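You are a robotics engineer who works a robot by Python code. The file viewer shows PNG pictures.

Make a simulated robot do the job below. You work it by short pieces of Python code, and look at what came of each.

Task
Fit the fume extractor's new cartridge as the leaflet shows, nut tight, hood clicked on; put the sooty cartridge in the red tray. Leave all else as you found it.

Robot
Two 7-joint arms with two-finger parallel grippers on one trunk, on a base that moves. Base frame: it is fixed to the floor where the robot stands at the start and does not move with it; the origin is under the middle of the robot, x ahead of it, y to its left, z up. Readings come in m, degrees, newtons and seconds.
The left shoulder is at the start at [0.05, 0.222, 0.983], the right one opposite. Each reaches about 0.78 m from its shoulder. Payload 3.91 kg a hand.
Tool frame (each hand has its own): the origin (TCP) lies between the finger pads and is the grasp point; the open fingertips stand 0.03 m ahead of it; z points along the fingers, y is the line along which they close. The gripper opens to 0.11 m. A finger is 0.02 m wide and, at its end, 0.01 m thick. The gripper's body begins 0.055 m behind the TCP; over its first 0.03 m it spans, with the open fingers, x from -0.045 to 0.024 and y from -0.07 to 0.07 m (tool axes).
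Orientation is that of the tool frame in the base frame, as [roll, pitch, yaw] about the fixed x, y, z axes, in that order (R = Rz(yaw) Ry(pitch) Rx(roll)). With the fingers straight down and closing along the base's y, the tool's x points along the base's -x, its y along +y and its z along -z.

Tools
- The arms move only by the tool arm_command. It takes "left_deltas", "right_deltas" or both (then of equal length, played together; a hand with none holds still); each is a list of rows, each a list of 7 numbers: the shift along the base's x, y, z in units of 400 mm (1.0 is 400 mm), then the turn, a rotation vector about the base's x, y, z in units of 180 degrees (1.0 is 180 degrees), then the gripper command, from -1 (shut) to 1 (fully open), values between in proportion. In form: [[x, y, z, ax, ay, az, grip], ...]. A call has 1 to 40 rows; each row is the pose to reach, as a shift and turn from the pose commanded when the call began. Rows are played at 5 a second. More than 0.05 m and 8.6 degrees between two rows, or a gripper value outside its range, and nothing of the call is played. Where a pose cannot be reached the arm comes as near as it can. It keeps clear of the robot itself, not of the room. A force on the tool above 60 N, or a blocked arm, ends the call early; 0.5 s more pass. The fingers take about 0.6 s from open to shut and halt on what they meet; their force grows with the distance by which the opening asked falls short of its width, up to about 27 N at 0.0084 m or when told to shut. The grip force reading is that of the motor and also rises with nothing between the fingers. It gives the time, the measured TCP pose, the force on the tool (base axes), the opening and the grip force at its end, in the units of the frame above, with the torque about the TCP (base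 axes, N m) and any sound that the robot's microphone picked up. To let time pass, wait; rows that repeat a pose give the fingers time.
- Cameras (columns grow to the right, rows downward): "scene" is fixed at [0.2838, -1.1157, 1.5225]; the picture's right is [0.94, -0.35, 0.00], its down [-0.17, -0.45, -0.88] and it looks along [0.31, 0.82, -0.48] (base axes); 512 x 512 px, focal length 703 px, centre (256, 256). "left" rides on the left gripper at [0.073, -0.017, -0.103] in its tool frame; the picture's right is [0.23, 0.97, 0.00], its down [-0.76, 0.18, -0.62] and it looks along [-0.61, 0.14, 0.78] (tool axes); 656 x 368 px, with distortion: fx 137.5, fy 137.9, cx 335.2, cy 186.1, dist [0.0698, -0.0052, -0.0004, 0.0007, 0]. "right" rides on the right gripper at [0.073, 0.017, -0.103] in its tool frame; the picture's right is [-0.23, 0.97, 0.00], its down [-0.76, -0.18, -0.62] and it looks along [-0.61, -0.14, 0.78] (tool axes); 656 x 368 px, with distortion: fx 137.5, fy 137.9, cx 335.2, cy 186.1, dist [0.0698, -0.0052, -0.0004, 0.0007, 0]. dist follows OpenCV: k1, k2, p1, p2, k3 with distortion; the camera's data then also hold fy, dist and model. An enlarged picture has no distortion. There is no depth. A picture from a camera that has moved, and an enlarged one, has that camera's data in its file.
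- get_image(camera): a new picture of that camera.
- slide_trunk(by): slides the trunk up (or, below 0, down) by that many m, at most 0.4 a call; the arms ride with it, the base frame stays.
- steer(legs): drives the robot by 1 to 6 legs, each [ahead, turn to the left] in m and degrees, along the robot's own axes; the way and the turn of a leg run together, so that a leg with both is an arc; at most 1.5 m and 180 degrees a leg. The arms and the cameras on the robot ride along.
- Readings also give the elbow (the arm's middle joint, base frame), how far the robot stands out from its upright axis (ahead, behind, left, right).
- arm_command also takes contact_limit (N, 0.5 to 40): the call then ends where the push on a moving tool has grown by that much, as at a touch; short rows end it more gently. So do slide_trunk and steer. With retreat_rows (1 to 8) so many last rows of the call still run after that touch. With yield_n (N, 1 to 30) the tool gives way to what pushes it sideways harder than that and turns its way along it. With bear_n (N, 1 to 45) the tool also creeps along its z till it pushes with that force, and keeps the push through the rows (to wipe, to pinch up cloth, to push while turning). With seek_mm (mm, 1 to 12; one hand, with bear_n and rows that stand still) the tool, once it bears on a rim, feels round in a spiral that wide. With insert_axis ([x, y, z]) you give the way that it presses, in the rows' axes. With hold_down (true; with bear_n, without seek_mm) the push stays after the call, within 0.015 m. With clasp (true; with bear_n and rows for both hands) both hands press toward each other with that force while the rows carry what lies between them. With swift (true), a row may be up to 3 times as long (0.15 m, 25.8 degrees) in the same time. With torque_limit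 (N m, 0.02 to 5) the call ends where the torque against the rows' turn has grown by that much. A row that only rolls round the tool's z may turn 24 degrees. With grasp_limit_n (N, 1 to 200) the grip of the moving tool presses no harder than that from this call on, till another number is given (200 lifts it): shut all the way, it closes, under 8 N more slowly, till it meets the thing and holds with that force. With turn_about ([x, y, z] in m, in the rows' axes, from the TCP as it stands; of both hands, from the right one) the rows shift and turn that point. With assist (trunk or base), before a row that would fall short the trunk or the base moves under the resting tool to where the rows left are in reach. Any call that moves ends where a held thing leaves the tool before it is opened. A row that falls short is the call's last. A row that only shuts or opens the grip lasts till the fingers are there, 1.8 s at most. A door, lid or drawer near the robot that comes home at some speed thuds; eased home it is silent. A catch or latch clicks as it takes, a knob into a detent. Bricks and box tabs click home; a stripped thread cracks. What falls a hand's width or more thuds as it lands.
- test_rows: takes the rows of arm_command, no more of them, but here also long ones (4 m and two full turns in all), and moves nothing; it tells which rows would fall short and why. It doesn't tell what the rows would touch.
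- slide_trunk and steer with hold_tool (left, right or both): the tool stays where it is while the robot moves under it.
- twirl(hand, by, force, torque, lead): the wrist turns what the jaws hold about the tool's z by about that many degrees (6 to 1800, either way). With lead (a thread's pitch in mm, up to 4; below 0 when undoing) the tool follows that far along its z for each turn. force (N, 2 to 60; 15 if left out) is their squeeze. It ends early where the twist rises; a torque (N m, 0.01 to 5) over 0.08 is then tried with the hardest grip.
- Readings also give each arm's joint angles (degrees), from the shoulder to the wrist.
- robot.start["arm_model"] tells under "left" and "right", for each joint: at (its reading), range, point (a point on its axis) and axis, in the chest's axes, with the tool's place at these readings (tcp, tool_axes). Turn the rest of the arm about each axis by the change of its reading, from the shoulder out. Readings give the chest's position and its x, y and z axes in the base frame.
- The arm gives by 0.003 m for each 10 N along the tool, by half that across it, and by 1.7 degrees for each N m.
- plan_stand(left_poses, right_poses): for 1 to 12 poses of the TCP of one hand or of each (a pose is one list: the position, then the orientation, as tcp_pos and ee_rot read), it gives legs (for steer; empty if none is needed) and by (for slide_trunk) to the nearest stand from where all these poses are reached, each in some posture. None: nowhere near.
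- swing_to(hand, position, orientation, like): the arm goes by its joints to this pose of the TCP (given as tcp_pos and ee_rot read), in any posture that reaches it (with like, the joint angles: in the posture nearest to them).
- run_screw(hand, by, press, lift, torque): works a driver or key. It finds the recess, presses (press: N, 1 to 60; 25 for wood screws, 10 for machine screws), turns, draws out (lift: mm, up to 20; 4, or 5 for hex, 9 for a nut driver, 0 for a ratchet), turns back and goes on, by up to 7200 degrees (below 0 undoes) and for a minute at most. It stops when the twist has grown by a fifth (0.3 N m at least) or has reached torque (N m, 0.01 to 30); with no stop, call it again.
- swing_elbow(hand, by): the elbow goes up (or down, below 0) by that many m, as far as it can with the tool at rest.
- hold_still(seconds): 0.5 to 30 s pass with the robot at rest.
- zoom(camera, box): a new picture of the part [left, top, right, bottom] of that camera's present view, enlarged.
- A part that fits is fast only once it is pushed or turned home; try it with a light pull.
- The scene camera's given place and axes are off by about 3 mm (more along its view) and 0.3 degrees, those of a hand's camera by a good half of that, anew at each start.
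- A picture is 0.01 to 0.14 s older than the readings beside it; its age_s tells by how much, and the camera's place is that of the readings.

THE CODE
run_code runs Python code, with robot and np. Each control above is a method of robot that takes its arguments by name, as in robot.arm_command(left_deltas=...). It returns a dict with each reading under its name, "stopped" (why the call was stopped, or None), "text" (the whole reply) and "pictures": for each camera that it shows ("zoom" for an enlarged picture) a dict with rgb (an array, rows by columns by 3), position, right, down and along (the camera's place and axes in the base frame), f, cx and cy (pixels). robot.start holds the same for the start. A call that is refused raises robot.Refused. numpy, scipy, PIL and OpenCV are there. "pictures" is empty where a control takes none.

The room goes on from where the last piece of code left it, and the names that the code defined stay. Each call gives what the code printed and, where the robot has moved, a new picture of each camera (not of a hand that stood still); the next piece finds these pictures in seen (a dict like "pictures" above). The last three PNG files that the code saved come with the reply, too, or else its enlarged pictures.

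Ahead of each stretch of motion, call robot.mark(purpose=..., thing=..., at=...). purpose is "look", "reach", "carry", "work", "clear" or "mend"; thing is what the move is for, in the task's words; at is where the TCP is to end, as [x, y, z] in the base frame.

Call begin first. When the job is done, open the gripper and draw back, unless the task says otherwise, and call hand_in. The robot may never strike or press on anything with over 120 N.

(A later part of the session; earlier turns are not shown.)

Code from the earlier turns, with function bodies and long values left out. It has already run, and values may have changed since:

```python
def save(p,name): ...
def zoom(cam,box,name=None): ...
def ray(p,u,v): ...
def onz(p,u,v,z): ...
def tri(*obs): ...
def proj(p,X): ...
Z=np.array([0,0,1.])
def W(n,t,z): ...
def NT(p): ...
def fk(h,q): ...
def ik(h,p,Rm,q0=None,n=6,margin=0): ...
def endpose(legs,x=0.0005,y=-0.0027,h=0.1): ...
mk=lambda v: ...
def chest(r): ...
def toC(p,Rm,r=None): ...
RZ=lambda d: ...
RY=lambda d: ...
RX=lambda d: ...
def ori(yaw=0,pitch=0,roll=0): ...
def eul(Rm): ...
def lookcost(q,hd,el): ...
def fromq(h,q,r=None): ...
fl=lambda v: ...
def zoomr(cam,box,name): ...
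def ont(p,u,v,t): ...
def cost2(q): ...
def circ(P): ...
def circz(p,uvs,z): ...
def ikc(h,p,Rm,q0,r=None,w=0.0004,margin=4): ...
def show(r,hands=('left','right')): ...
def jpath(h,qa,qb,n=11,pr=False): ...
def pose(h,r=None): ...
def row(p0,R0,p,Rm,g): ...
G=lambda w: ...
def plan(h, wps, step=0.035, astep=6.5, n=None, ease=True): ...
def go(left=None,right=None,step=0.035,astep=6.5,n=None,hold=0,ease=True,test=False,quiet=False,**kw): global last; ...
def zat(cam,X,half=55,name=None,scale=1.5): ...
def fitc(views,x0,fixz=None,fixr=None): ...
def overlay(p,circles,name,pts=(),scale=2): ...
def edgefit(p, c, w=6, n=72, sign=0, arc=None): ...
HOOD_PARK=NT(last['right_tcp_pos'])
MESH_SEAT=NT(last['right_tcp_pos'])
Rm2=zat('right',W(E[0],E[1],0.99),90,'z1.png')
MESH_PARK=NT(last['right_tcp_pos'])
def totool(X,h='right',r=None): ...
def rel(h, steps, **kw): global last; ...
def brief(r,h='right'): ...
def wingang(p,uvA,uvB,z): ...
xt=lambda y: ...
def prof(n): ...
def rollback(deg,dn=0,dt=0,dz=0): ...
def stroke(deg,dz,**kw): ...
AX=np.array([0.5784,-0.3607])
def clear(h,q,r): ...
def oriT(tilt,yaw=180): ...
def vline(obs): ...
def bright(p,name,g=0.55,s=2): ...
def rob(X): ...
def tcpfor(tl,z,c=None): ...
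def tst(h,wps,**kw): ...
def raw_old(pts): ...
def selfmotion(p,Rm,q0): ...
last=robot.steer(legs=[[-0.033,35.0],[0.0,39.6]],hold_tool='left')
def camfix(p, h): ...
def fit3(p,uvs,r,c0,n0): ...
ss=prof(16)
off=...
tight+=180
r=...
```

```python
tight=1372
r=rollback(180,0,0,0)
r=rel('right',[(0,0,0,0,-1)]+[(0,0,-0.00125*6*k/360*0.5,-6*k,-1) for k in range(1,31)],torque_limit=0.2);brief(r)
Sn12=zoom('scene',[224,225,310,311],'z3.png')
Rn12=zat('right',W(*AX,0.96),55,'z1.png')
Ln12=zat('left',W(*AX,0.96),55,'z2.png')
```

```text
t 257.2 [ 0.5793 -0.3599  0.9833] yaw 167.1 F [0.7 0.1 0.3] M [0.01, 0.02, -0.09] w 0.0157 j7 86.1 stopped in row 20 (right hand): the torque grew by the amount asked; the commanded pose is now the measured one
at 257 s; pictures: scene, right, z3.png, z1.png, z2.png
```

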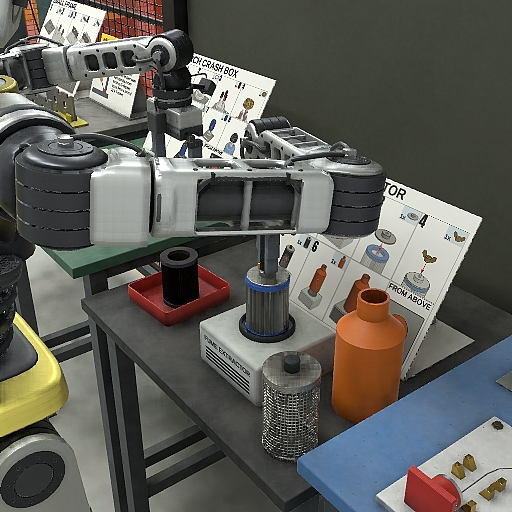

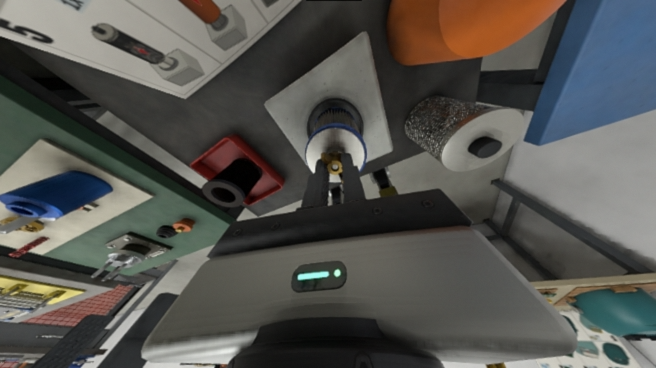

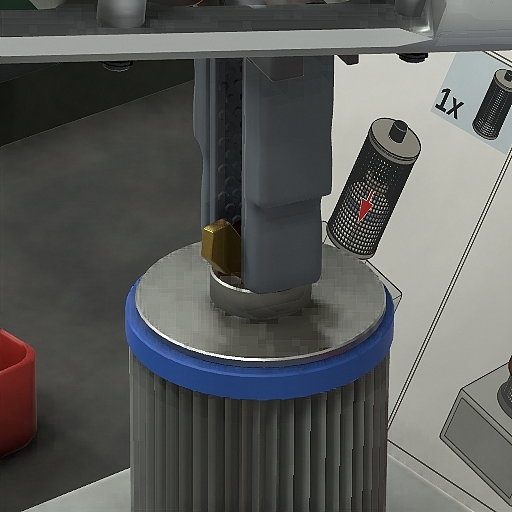

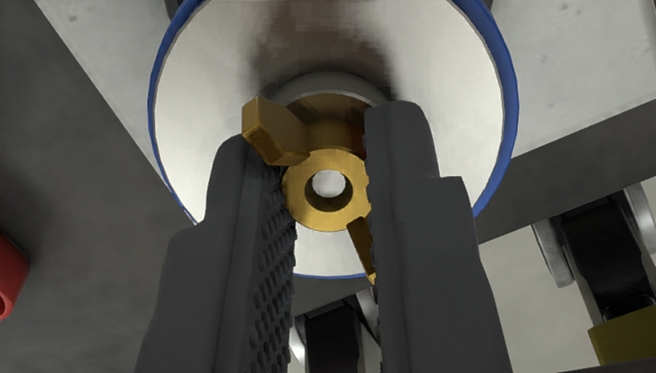

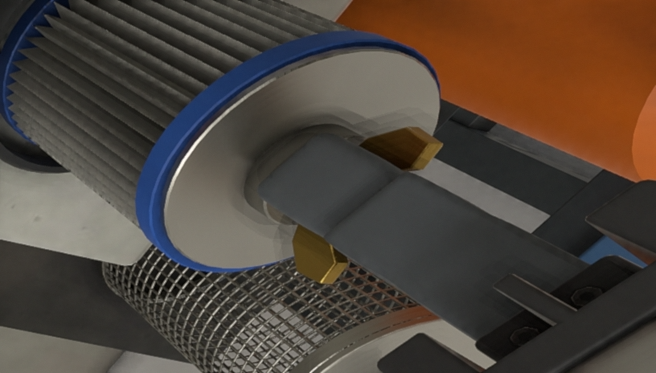

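```python
def wingdir_scene(S):
    return S
r=rel('right',[(0,0,0,-2.5*k,-1) for k in range(1,17)]+[(0,0,0,-40,-1)],torque_limit=0.45);show(r,['right'])
Sn13=zoom('scene',[224,225,310,311],'z3.png')
Rn13=zat('right',W(*AX,0.96),55,'z1.png')
Ln13=zat('left',W(*AX,0.96),55,'z2.png')
```

```text
stopped: stopped in row 11 (right hand): the torque grew by the amount asked; the commanded pose is now the measured one t 262.0
right NT [ 0.5794 -0.3598  0.9837] rot [179.7, 0.2, -20.1] F [-2.2, -0.7, 1.0] M [0.01, -0.01, -0.02] w 0.0164 gf 27.5 q [81.4, 24.2, -92.1, 95.9, -98.1, 85.4, 108.7] el [ 0.4737 -0.6256  1.2025]
  > right joints allow a turn about the tool's z of: [60.0, -280.0]
  > stops so far: 1
  > stopped in row 11 (right hand): the torque grew by the amount asked; the commanded pose is now the measured one
at 262 s; pictures: scene, right, z3.png, z1.png, z2.png
```

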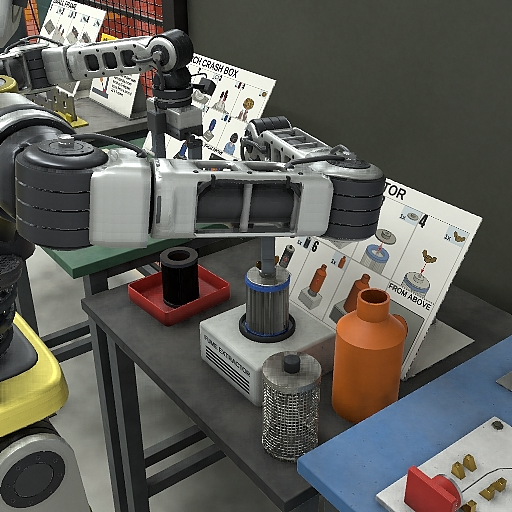

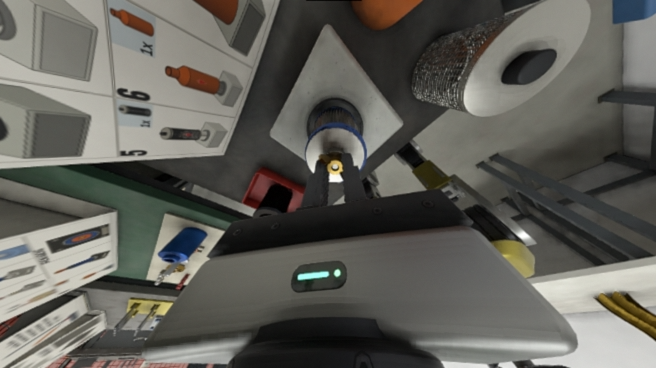

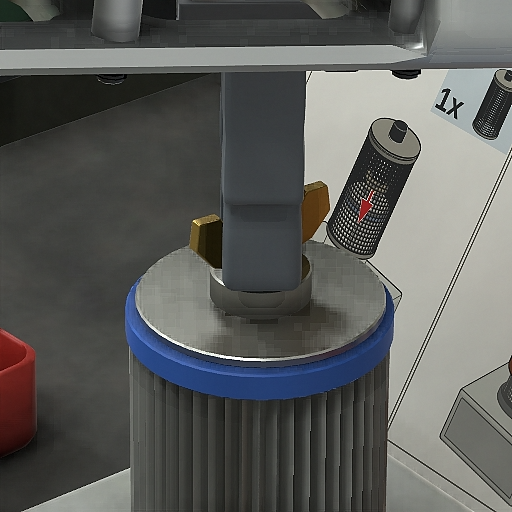

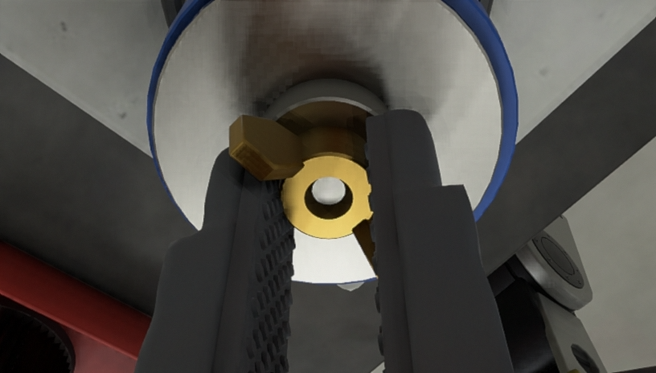

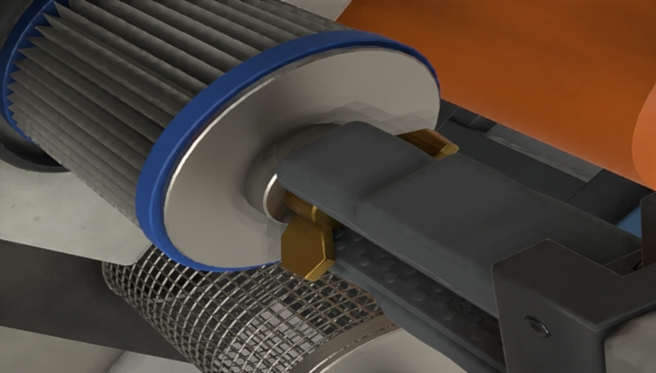

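```python
YW=144
robot.mark(purpose='clear',thing='wing nut',at=fl(W(*AX,1.03)))
rel('right',[(0,0,0,0,G(0.056))])
robot.mark(purpose='reach',thing='mesh sleeve',at=fl(W(MESH_PARK[0],MESH_PARK[1],0.936)))
wr=[(W(0.578,-0.363,1.022),ori(YW),G(0.056)),(W(0.53,-0.45,1.035),None,G(0.05)),(W(0.494,-0.527,1.0),None,None),(W(MESH_PARK[0],MESH_PARK[1],0.968),ori(YW),G(0.044))]
print(tst('right',wr,step=0.03))
go(right=wr,step=0.03)
Rm4=zat('right',W(MESH_PARK[0],MESH_PARK[1],0.91),70,'z1.png')
Ln14=zat('left',W(*AX,0.95),55,'z2.png')
Sm4=zoom('scene',[248,320,334,406],'z3.png')
```

```text
(12, 'every row is in reach')
stopped: None t 266.9
right NT [ 0.4895 -0.533   0.9654] rot [-180.0, -0.1, -20.0] F [-0.1, -0.6, -0.1] M [0.01, 0.03, 0.02] w 0.0439 gf 0.1 q [77.4, 62.9, -94.7, 125.6, -104.2, 80.4, 100.6] el [ 0.352  -0.7819  1.208 ]
  > right joints allow a turn about the tool's z of: [70.0, -270.0]
  > stops so far: 1
at 267 s; pictures: scene, right, z1.png, z2.png, z3.png
```

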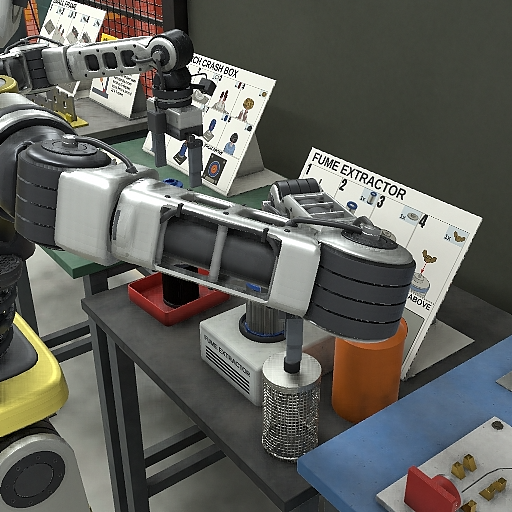

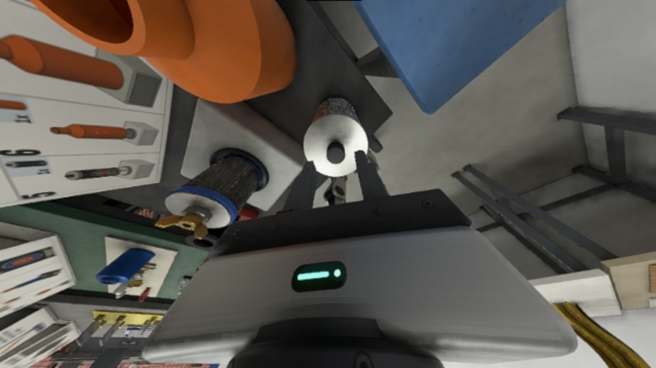

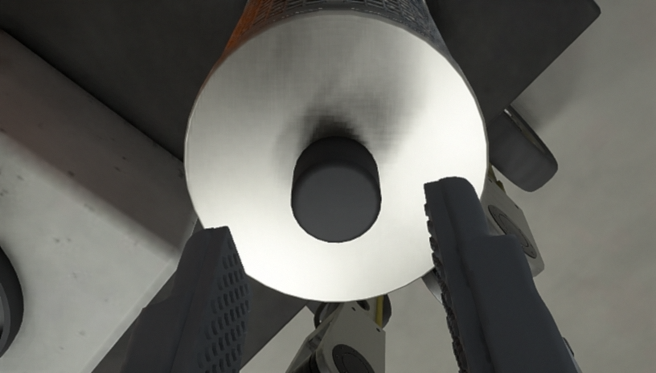

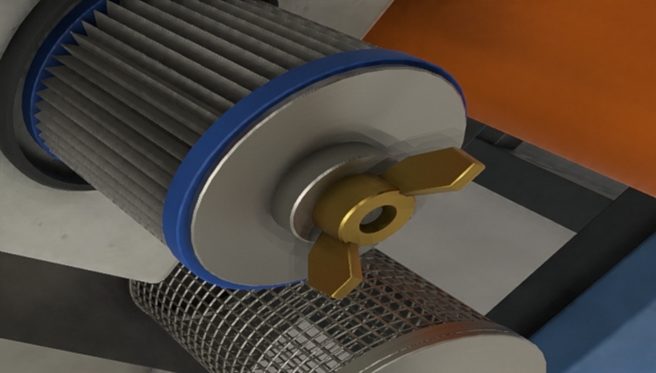

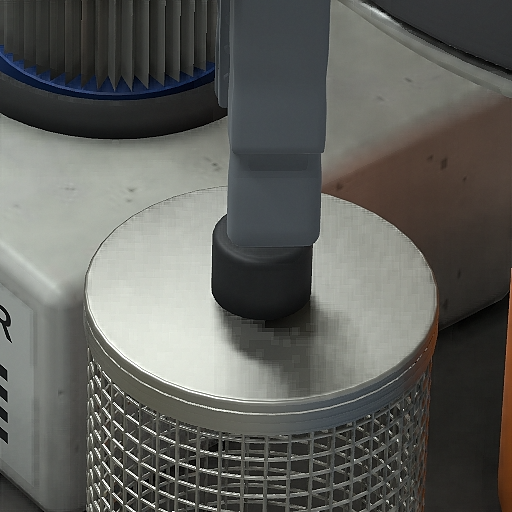

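```python
lid=[(336,12),(186,157),(488,157),(336,301),(228,55),(444,55),(230,258),(440,262)]
zl=MESH_PARK[2]-0.0346
cl,rl=circz(Rm4,lid,zl);tc=NT(last['right_tcp_pos']);print(cl,rl,totool(W(cl[0],cl[1],zl)))
lid0=[(327,21),(189,145),(466,145),(228,58),(425,58),(225,228)]
c0_,r0_=circz(Rm2,lid0,MESH_SEAT[2]-0.0346);print(c0_-MESH_SEAT[:2],r0_)
b_=ori(0).T@W(*(c0_-MESH_SEAT[:2]),0);print('bias in tool',b_)
d=NT(W(cl[0],cl[1],0)-ori(YW)@b_)[:2]-tc[:2];print('shift',d)
d=np.clip(0.5*(d+(MESH_PARK[:2]-tc[:2])),-0.003,0.003);print('used',d)
r=rel('right',[(d[0]*s,d[1]*s,(0.935-0.9665)*s,0,G(0.04)) for s in prof(4)]);brief(r)
r=rel('right',[(0,0,0,0,-1)]);brief(r)
MESH_PICK=NT(last['right_tcp_pos'])
assert 0.02<r['right_grip_width']<0.025
Rm5=zat('right',np.array(last['right_tcp_pos'])-0.025*Z,90,'z1.png')
robot.mark(purpose='carry',thing='mesh sleeve',at=fl(W(*AX,1.0166)))
wr=[(W(MESH_PICK[0],MESH_PICK[1],1.04),None,-1),(W(0.503,-0.505,1.15),None,-1),(W(0.56,-0.395,1.19),None,-1),(W(*AX,1.165),ori(YW),-1)]
print(tst('right',wr,step=0.028))
go(right=wr,step=0.028)
Lm5=zat('left',W(*AX,0.975),70,'z2.png')
Sm5=zoom('scene',[214,205,324,315],'z3.png')
```

```text
[ 0.488  -0.5336] 0.0407 [-0.001   0.0014  0.0646]
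[-0.0017 -0.0004] 0.0406
bias in tool [ 0.0017 -0.0004 -0.    ]
shift [-0.0031  0.0001]
used [-0.0007 -0.0004]
t 268.2 [ 0.4893 -0.533   0.9355] yaw 144.3 F [-0.1 -0.4  0.5] M [0.0, -0.03, 0.0] w 0.0399 j7 100.7  
t 268.7 [ 0.4891 -0.5329  0.9354] yaw 144.3 F [ 0.1 -0.5  0.2] M [-0.01, 0.01, -0.02] w 0.023 j7 100.7  
(19, 'every row is in reach')
stopped: None t 273.1
right NT [ 0.5797 -0.3619  1.1641] rot [-179.9, 0.0, -20.5] F [1.0, -0.6, -2.3] M [-0.01, 0.01, 0.01] w 0.023 gf 27.3 q [103.1, 23.6, -86.0, 93.6, -77.4, 98.3, 108.4] el [ 0.473  -0.6244  1.3064]
  > right joints allow a turn about the tool's z of: [90.0, -280.0]
  > stops so far: 1
at 273 s; pictures: scene, right, z1.png, z2.png, z3.png
```

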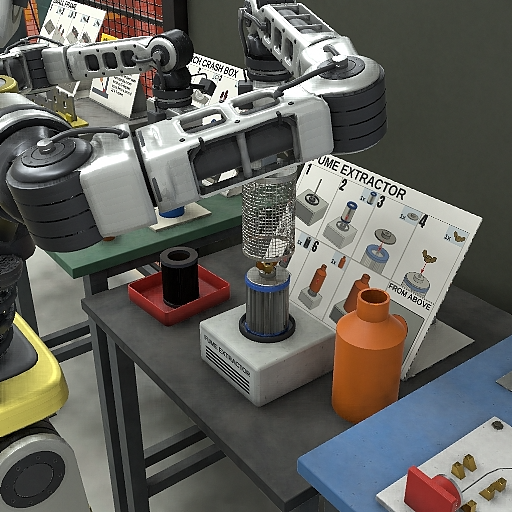

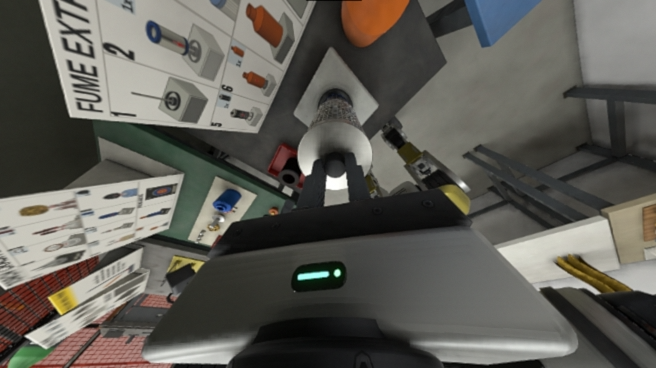

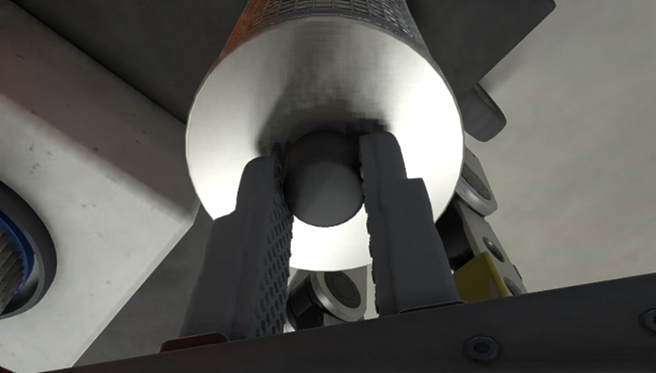

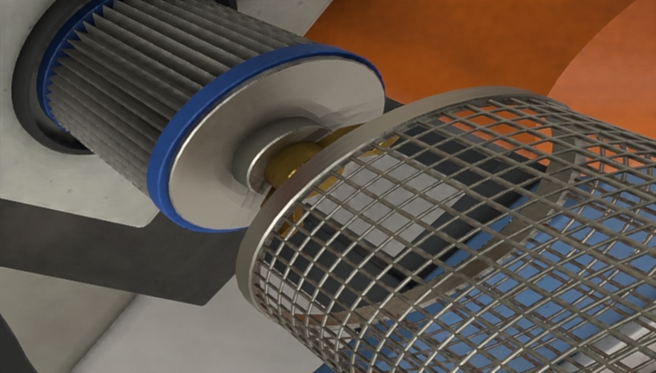

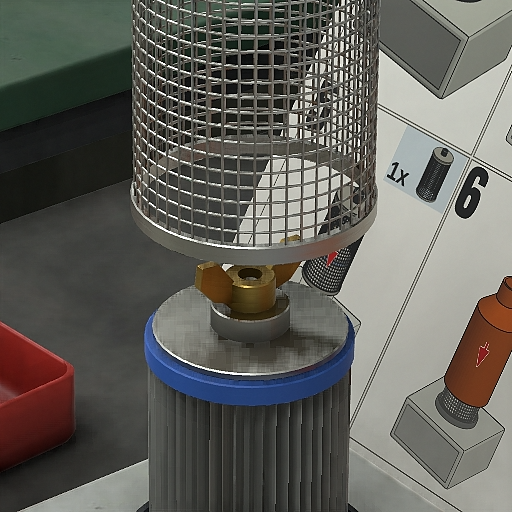

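```python
mS=[(131,213),(378,213),(254,264),(165,249),(343,249),(200,259),(305,260)]
rS=[(145,347),(355,347),(250,405),(175,388),(325,388)]   # lower edge of the blue ring
mL=[(237,268),(262,207),(330,148),(420,102),(500,87),(550,97),(244,298)]
rL=[(147,180),(170,128),(230,72),(312,44),(365,56),(155,208)]
cm,e=fitc([(Sm5,mS),(Lm5,mL)],[0.579,-0.361,0.988,0.0415]);print('mesh bottom',cm,e)
cr,e=fitc([(Sm5,rS),(Lm5,rL)],[0.579,-0.361,0.932,0.0368]);print('ring lower edge',cr,e)
print('offset',cm[:3]-cr[:3])
overlay(Lm5,[cm,cr],'z1.png')
```

```text
mesh bottom [ 0.5774 -0.3597  0.9936  0.0425] 0.00073
ring lower edge [ 0.576  -0.3604  0.9371  0.0374] 0.00081
offset [0.0014 0.0007 0.0565]
at 273 s; pictures: z1.png
```

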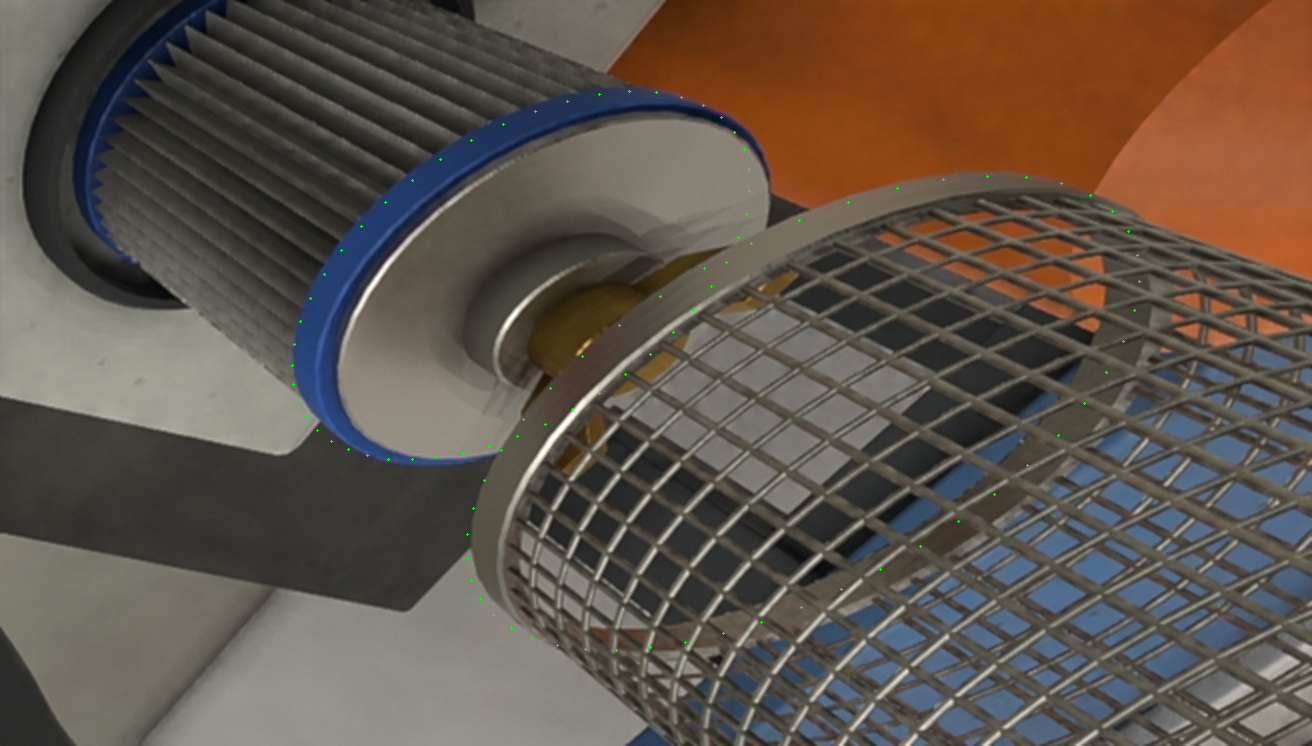

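```python
ss=prof(10)
r=rel('right',[(-0.0014*min(1,5*s),0.0005*min(1,5*s),(1.034-1.1645)*s,0,-1) for s in ss]);show(r,['right'])
Lm6=zat('left',W(*AX,0.86),55,'z2.png')
Sm6=zoom('scene',[224,270,310,356],'z3.png')
Rm6=zoom('right',[280,80,390,142],'z1.png')
```

```text
stopped: None t 275.5
right NT [ 0.5781 -0.3609  1.0332] rot [-179.9, -0.1, -20.5] F [0.5, 0.3, -1.9] M [-0.05, 0.01, 0.03] w 0.023 gf 27.6 q [90.5, 24.8, -94.2, 98.1, -90.2, 86.0, 110.2] el [ 0.4808 -0.6317  1.2446]
  > right joints allow a turn about the tool's z of: [60.0, -280.0]
  > stops so far: 1
at 276 s; pictures: scene, right, z2.png, z3.png, z1.png
```

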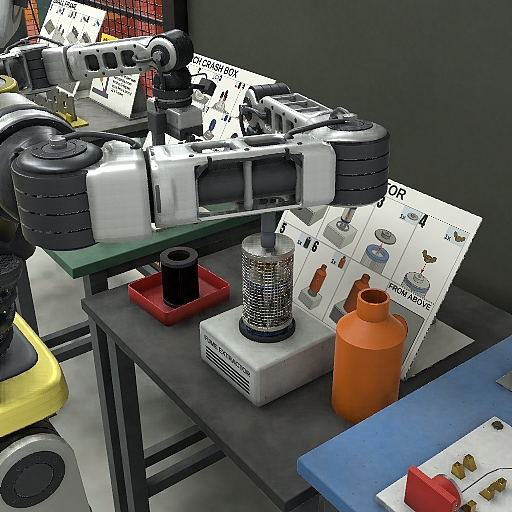

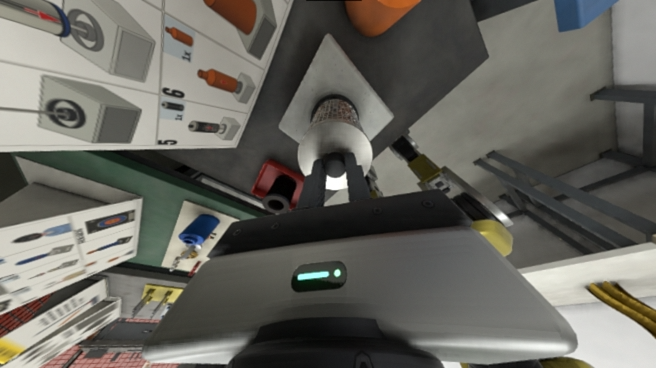

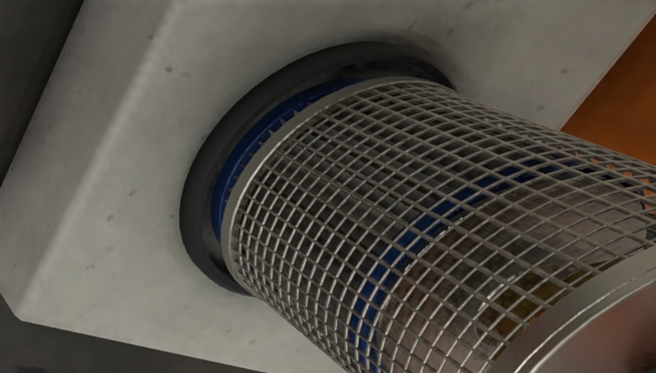

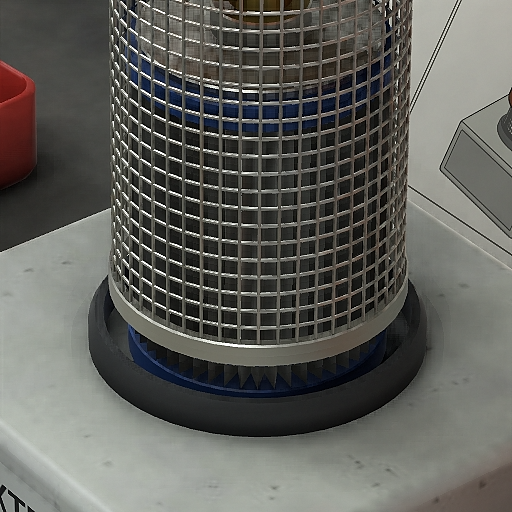

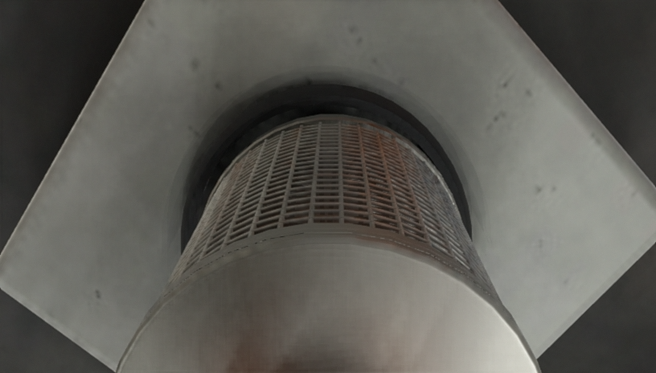

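```python
r=rel('right',[(0,0,-0.0028*k,0,-1) for k in range(1,10)],contact_limit=5);show(r,['right'])
Sm7=zoom('scene',[224,270,310,356],'z3.png')
Sm8=zoom('scene',[222,225,312,315],'z1.png')
```

```text
stopped: stopped in row 9 (right hand): the force on the tool changed by as much as was asked; the commanded pose now lies on the row's line, as far along as the tool got t 277.9
right NT [ 0.5771 -0.3613  1.0142] rot [-179.9, -0.1, -20.5] F [-0.6, 0.0, -2.0] M [0.05, -0.04, -0.04] w 0.023 gf 26.8 q [88.6, 24.6, -95.3, 97.7, -92.1, 84.4, 110.2] el [ 0.4784 -0.6291  1.2355]
  > right joints allow a turn about the tool's z of: [60.0, -280.0]
  > stops so far: 1
  > stopped in row 9 (right hand): the force on the tool changed by as much as was asked; the commanded pose now lies on the row's line, as far along as the tool got
at 278 s; pictures: scene, right, z3.png, z1.png
```

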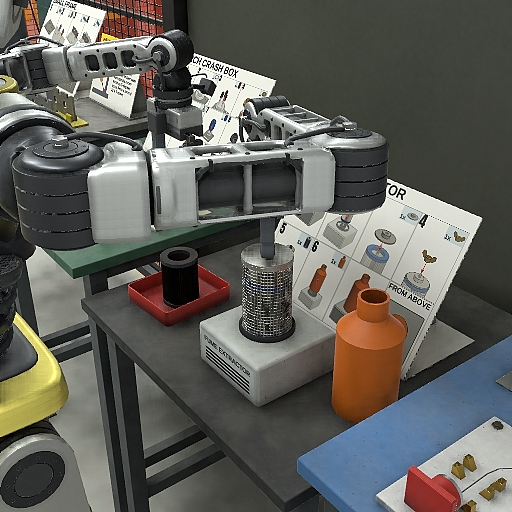

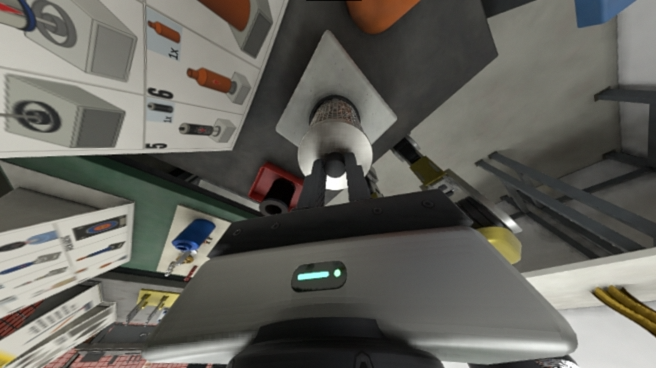

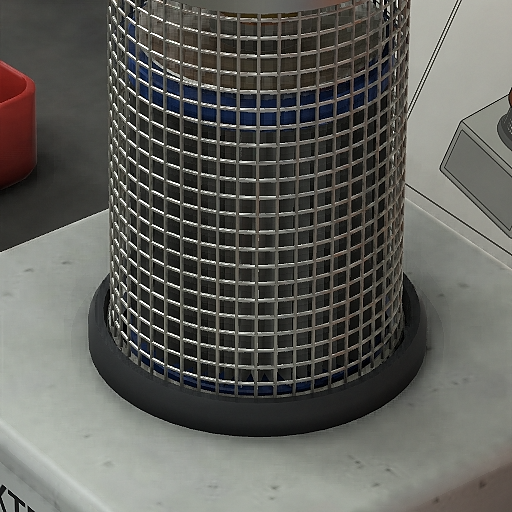

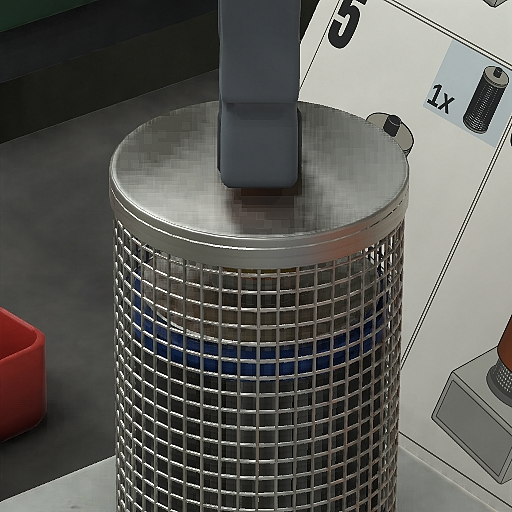

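```python
robot.mark(purpose='clear',thing='mesh sleeve',at=fl(W(*AX,1.05)))
rel('right',[(0,0,-0.0008,0,G(0.048))])
robot.mark(purpose='reach',thing='hood',at=fl(W(HOOD_PARK[0],HOOD_PARK[1],0.967)))
wr=[(W(0.579,-0.364,1.048),ori(YW),G(0.05)),(W(0.612,-0.45,1.056),None,G(0.068)),(W(0.643,-0.53,1.03),None,None),(W(HOOD_PARK[0],HOOD_PARK[1],1.008),ori(YW),G(0.072))]
print(tst('right',wr,step=0.03))
go(right=wr,step=0.03)
Rh=zat('right',W(HOOD_PARK[0],HOOD_PARK[1],0.96),70,'z1.png')
Sm9=zoom('scene',[222,225,312,315],'z2.png')
Sh=zoom('scene',[328,270,414,356],'z3.png')
```

```text
(11, 'every row is in reach')
stopped: None t 281.2
right NT [ 0.6449 -0.5369  1.0071] rot [-179.9, 0.0, -20.0] F [-0.5, 0.3, 0.6] M [0.0, 0.02, -0.02] w 0.0725 gf 0.0 q [86.6, 44.8, -93.6, 88.0, -92.1, 83.8, 79.8] el [ 0.4248 -0.7219  1.2271]
  > right joints allow a turn about the tool's z of: [90.0, -250.0]
  > stops so far: 1
at 281 s; pictures: scene, right, z1.png, z2.png, z3.png
```

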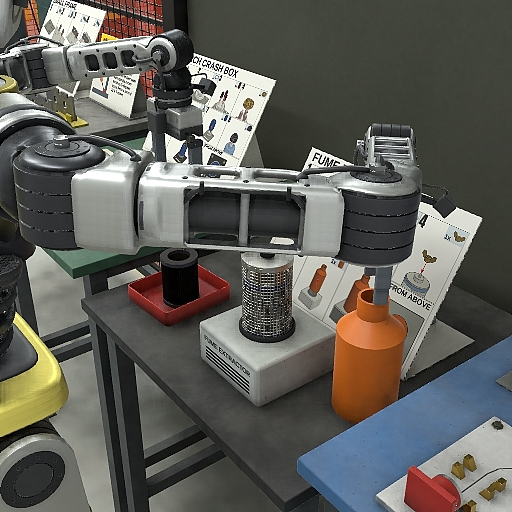

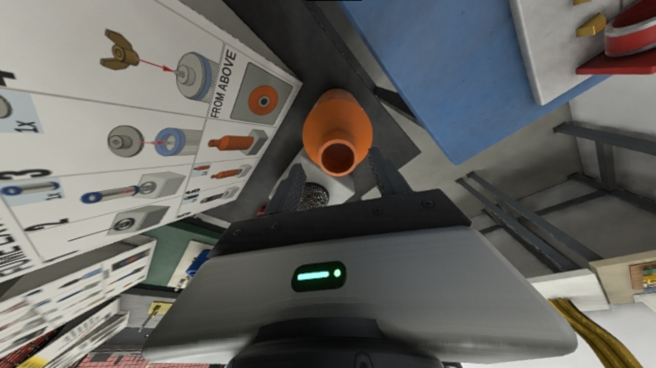

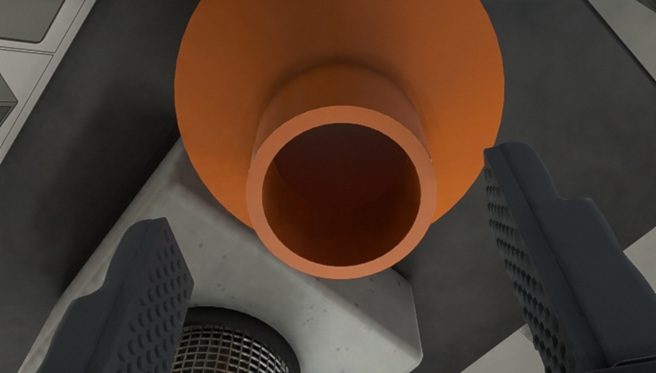

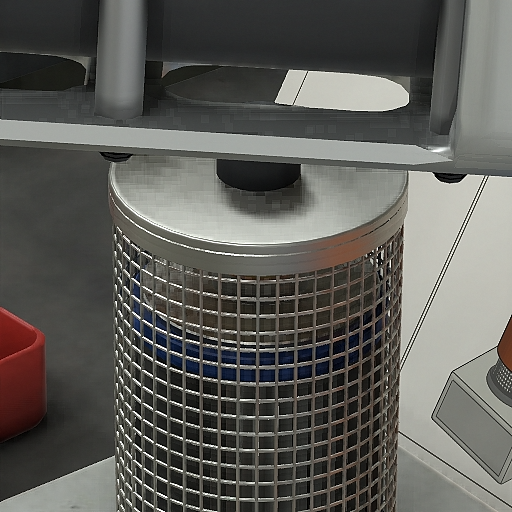

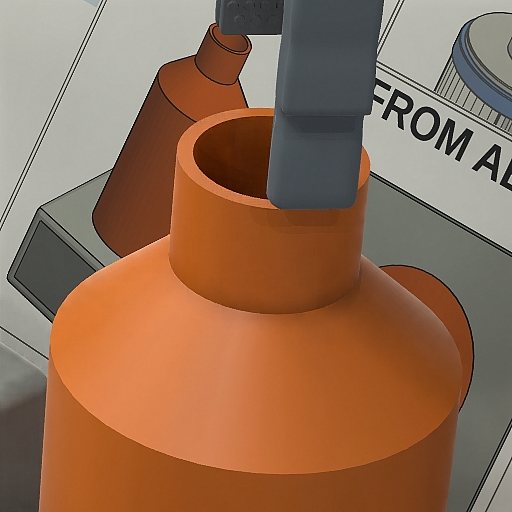

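```python
nk=[(342,105),(247,192),(437,192),(342,279),(274,130),(410,130),(274,254),(410,254)]
ch,e=fitc([(Rh,nk)],[0.645,-0.535,0.965,0.0238],fixr=0.0238);tc=NT(last['right_tcp_pos']);print(ch,e,ch[:3]-tc, circz(Rh,nk,0.965))
d=np.clip(0.5*((ch[:2]-tc[:2])+(HOOD_PARK[:2]-tc[:2])),-0.003,0.003);print(d)
r=rel('right',[(d[0]*s,d[1]*s,(0.966-1.0075)*s,0,G(0.068)) for s in prof(4)]);brief(r)
r=rel('right',[(0,0,0,0,-1)]);brief(r)
HOOD_PICK=NT(last['right_tcp_pos'])
assert 0.045<r['right_grip_width']<0.051
Rh2=zat('right',np.array(last['right_tcp_pos'])-0.01*Z,90,'z1.png')
robot.mark(purpose='carry',thing='hood',at=fl(W(*AX,1.045)))
wr=[(W(HOOD_PICK[0],HOOD_PICK[1],1.07),None,-1),(W(0.640,-0.52,1.19),None,-1),(W(0.605,-0.42,1.24),None,-1),(W(0.581,-0.366,1.235),None,-1),(W(*AX,1.205),ori(YW),-1)]
print(tst('right',wr,step=0.028))
go(right=wr,step=0.028)
Lh=zat('left',W(*AX,0.99),90,'z2.png')
Sh2=zoom('scene',[214,205,324,315],'z3.png')
```

```text
[ 0.641  -0.5359  0.9638  0.0238] 0.00018 [-0.0038  0.001  -0.0433] (array([ 0.6415, -0.5364]), 0.0236)
[-0.0015  0.0013]
t 282.3 [ 0.6431 -0.5342  0.9655] yaw 144.3 F [ 0.4 -0.5  1.3] M [-0.01, 0.01, 0.0] w 0.0682 j7 80.0  
t 283.3 [ 0.6431 -0.534   0.9655] yaw 144.2 F [-0.2 -1.2  0.4] M [-0.1, 0.05, 0.03] w 0.0474 j7 80.1  
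(21, 'every row is in reach')
stopped: None t 287.9
right NT [ 0.579  -0.3602  1.2051] rot [-179.7, 0.0, -20.1] F [0.7, -0.4, -2.4] M [-0.02, 0.02, 0.01] w 0.0473 gf 27.0 q [113.1, 22.6, -91.8, 90.1, -68.5, 96.9, 104.9] el [ 0.46   -0.6215  1.3524]
  > right joints allow a turn about the tool's z of: [70.0, -280.0]
  > stops so far: 1
at 288 s; pictures: scene, right, z1.png, z2.png, z3.png
```

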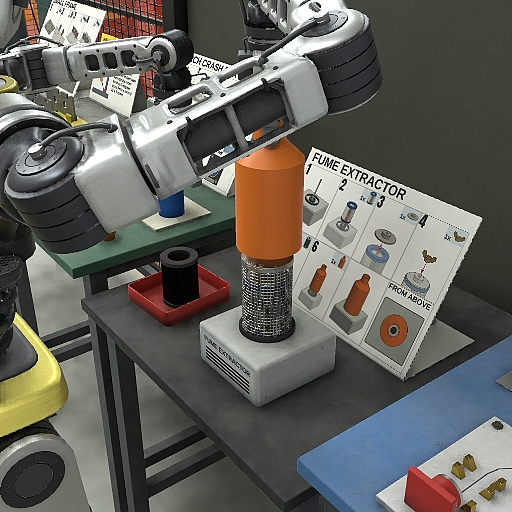

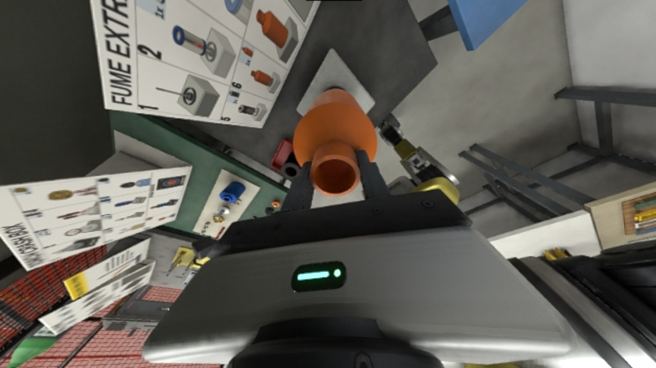

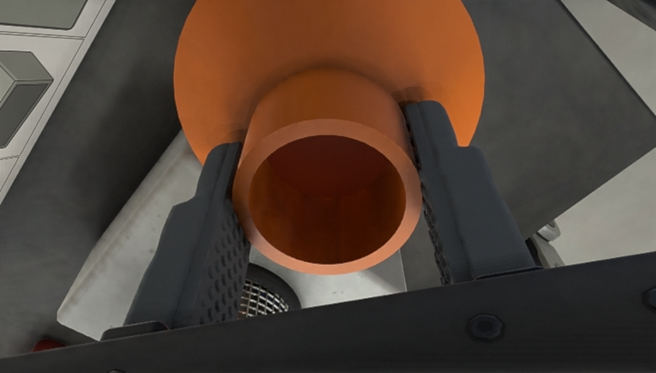

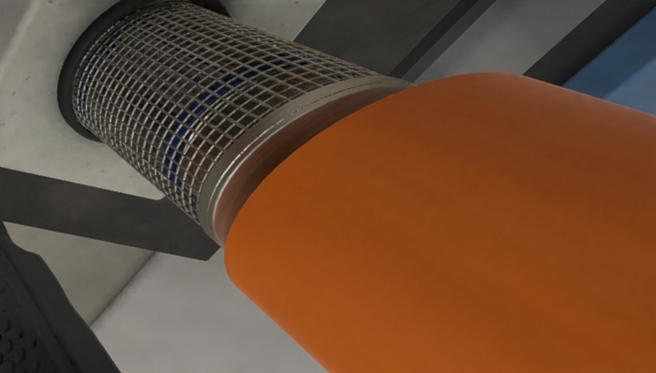

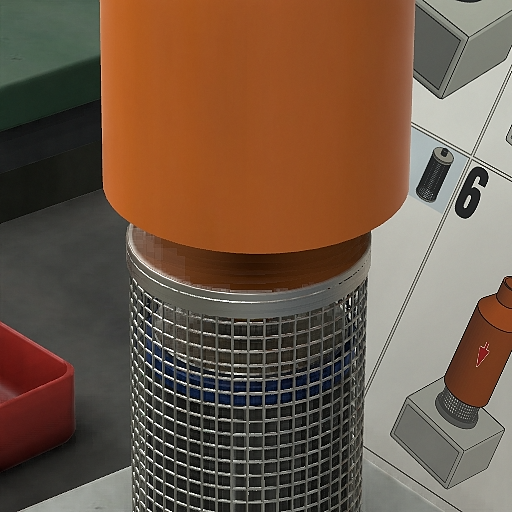

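```python
ss=prof(10)
r=rel('right',[(-0.0015*min(1,5*s),0.0011*min(1,5*s),(1.066-1.205)*s,0,-1) for s in ss]);show(r,['right'])
Lh3=zat('left',W(*AX,0.86),55,'z2.png')
Sh3=zoom('scene',[224,270,310,356],'z3.png')
Rh3=zoom('right',[280,70,390,132],'z1.png')
```

```text
stopped: None t 290.3
right NT [ 0.579  -0.3594  1.0654] rot [-179.9, 0.2, -20.5] F [-0.1, -0.2, -2.0] M [-0.08, -0.01, -0.03] w 0.0473 gf 26.9 q [101.1, 23.9, -101.2, 97.9, -80.8, 82.0, 109.2] el [ 0.4754 -0.6246  1.2913]
  > right joints allow a turn about the tool's z of: [60.0, -280.0]
  > stops so far: 1
at 290 s; pictures: scene, right, z2.png, z3.png, z1.png
```

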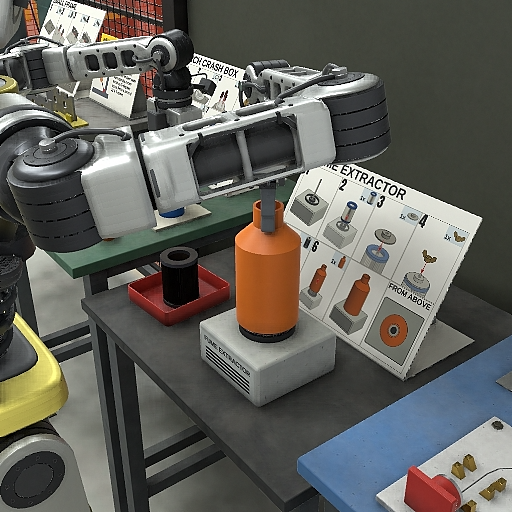

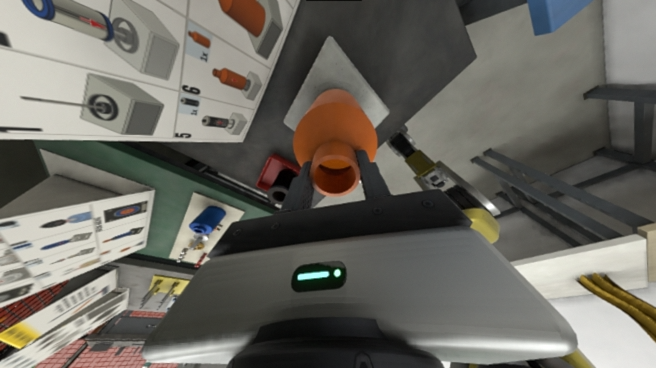

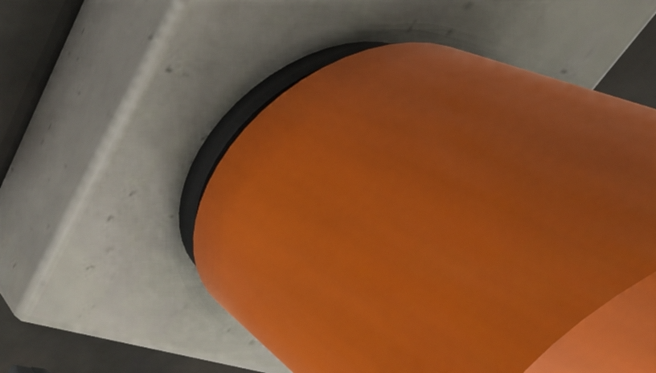

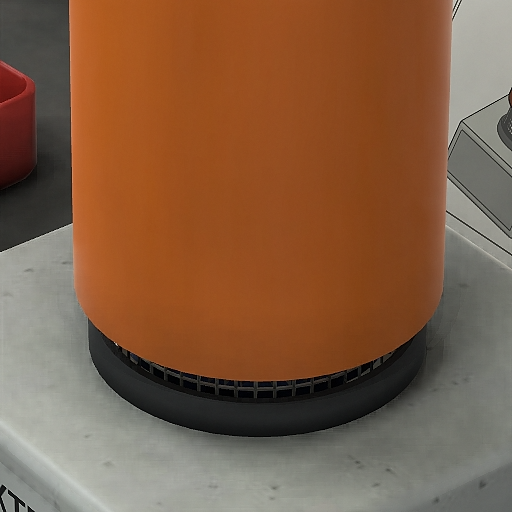

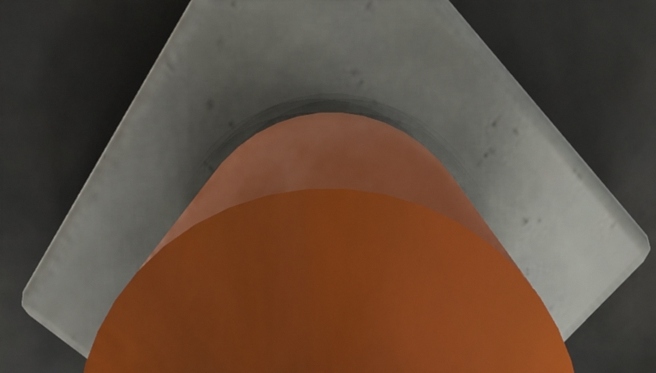

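```python
cH=np.array([0.576,-0.360,0.866,0.052])
hS=[(259,380),(120,342),(400,341),(90,320),(430,316),(180,371),(340,371)]
hL=[(194,245),(205,192),(240,134),(300,82),(360,52),(420,42)]
gS=[(258,436),(120,397),(396,397),(92,358),(423,358),(180,427),(335,427)]
gL=[(180,215),(192,160),(235,104),(290,64),(355,42),(186,250)]
c1,e1=fitc([(Sh3,hS),(Lh3,hL)],cH);c2,e2=fitc([(Sh3,gS),(Lh3,gL)],[0.576,-0.36,0.845,0.048])
print(c1,e1,c2,e2,c1-c2)
c1,e1=fitc([(Sh3,hS),(Lh3,hL)],cH,fixr=0.0523);c2,e2=fitc([(Sh3,gS),(Lh3,gL)],[0.576,-0.36,0.845,0.048],fixr=0.048)
print(c1,e1,c2,e2,c1-c2)
d=-np.clip((c1-c2)[:2],-0.0015,0.0015)
robot.mark(purpose='work',thing='hood',at=fl(W(*AX,1.044)))
r=rel('right',[(d[0]*min(1,k/2),d[1]*min(1,k/2),-0.0028*k,0,-1) for k in range(1,12)],contact_limit=25);show(r,['right'])
Sh4=zoom('scene',[224,270,310,356],'z3.png')
Hs2=zoom('scene',[190,290,340,440],'z1.png')
Rh4=zat('right',np.array(last['right_tcp_pos'])-0.01*Z,90,'z2.png')
```

```text
[ 0.5763 -0.3593  0.8653  0.0518] 0.00066 [ 0.5762 -0.3592  0.8432  0.0476] 0.00066 [ 0.     -0.      0.022   0.0041]
[ 0.5761 -0.3594  0.8659  0.0523] 0.00067 [ 0.5761 -0.3594  0.8437  0.048 ] 0.00068 [-0.0001 -0.      0.0222  0.0043]
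stopped: None t 292.8
right NT [ 0.5775 -0.3602  1.045 ] rot [-180.0, 0.2, -20.4] F [-2.1, -2.9, 16.5] M [-0.19, 0.17, 0.0] w 0.0473 gf 26.1 q [98.8, 23.6, -102.5, 97.6, -82.9, 80.1, 109.3] el [ 0.48   -0.6246  1.2792]
  > right joints allow a turn about the tool's z of: [60.0, -280.0]
  > heard: snap
  > stops so far: 1
at 293 s; pictures: scene, right, z3.png, z1.png, z2.png
```

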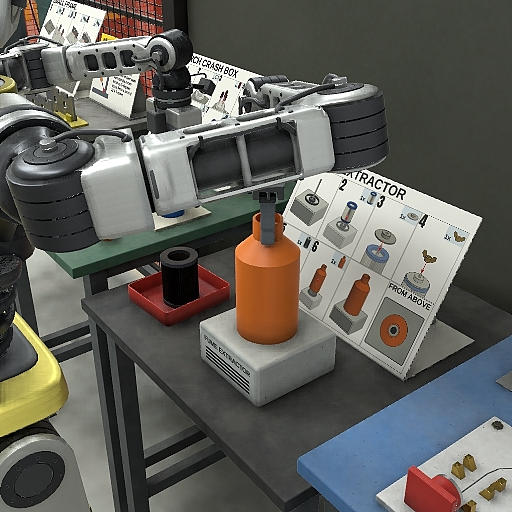

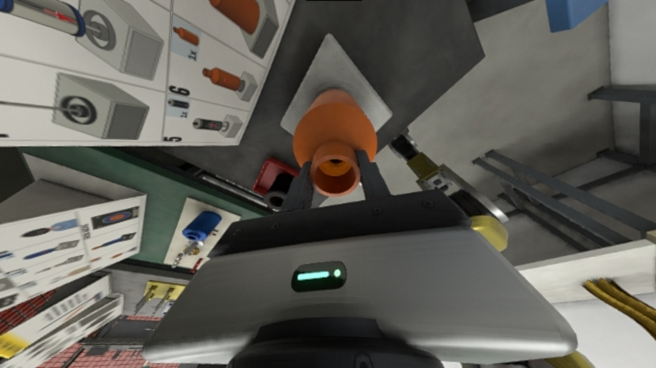

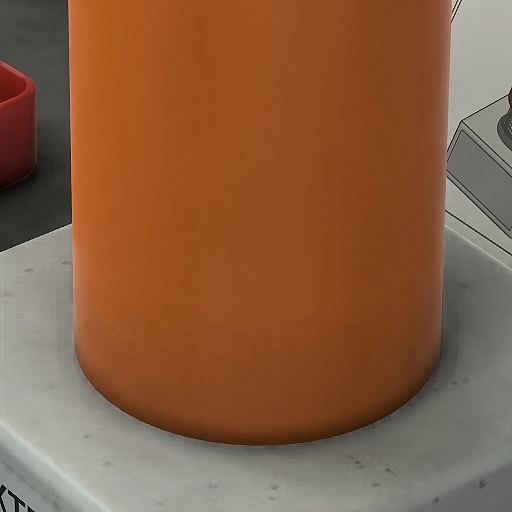

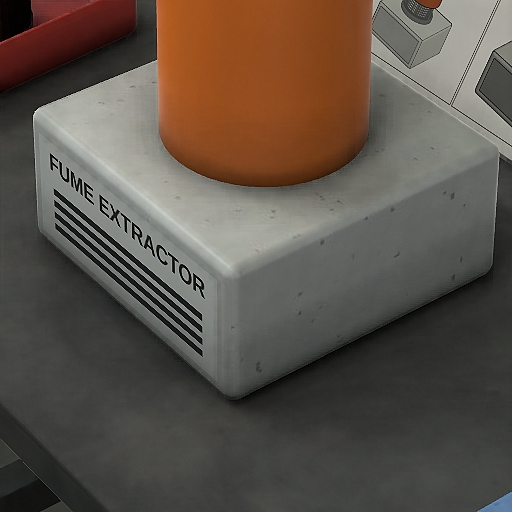

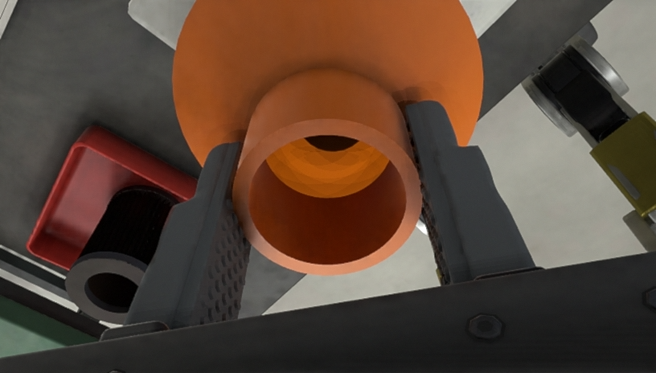

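```python
r=rel('right',[(0,0,z,0,-1) for z in (0.004,0.008,0.011,0.0135,0.0135,0.0135)]);show(r,['right'])
Sh5=zoom('scene',[224,270,310,356],'z3.png')
```

```text
stopped: None t 294.8
right NT [ 0.5767 -0.3594  1.0489] rot [-179.9, 0.2, -20.5] F [-0.4, 0.1, -1.6] M [0.02, -0.01, -0.04] w 0.0473 gf 27.4 q [99.3, 23.8, -102.1, 97.9, -82.6, 80.5, 109.5] el [ 0.4755 -0.6277  1.284 ]
  > right joints allow a turn about the tool's z of: [60.0, -280.0]
  > heard: pop
  > stops so far: 1
at 295 s; pictures: scene, right, z3.png
```

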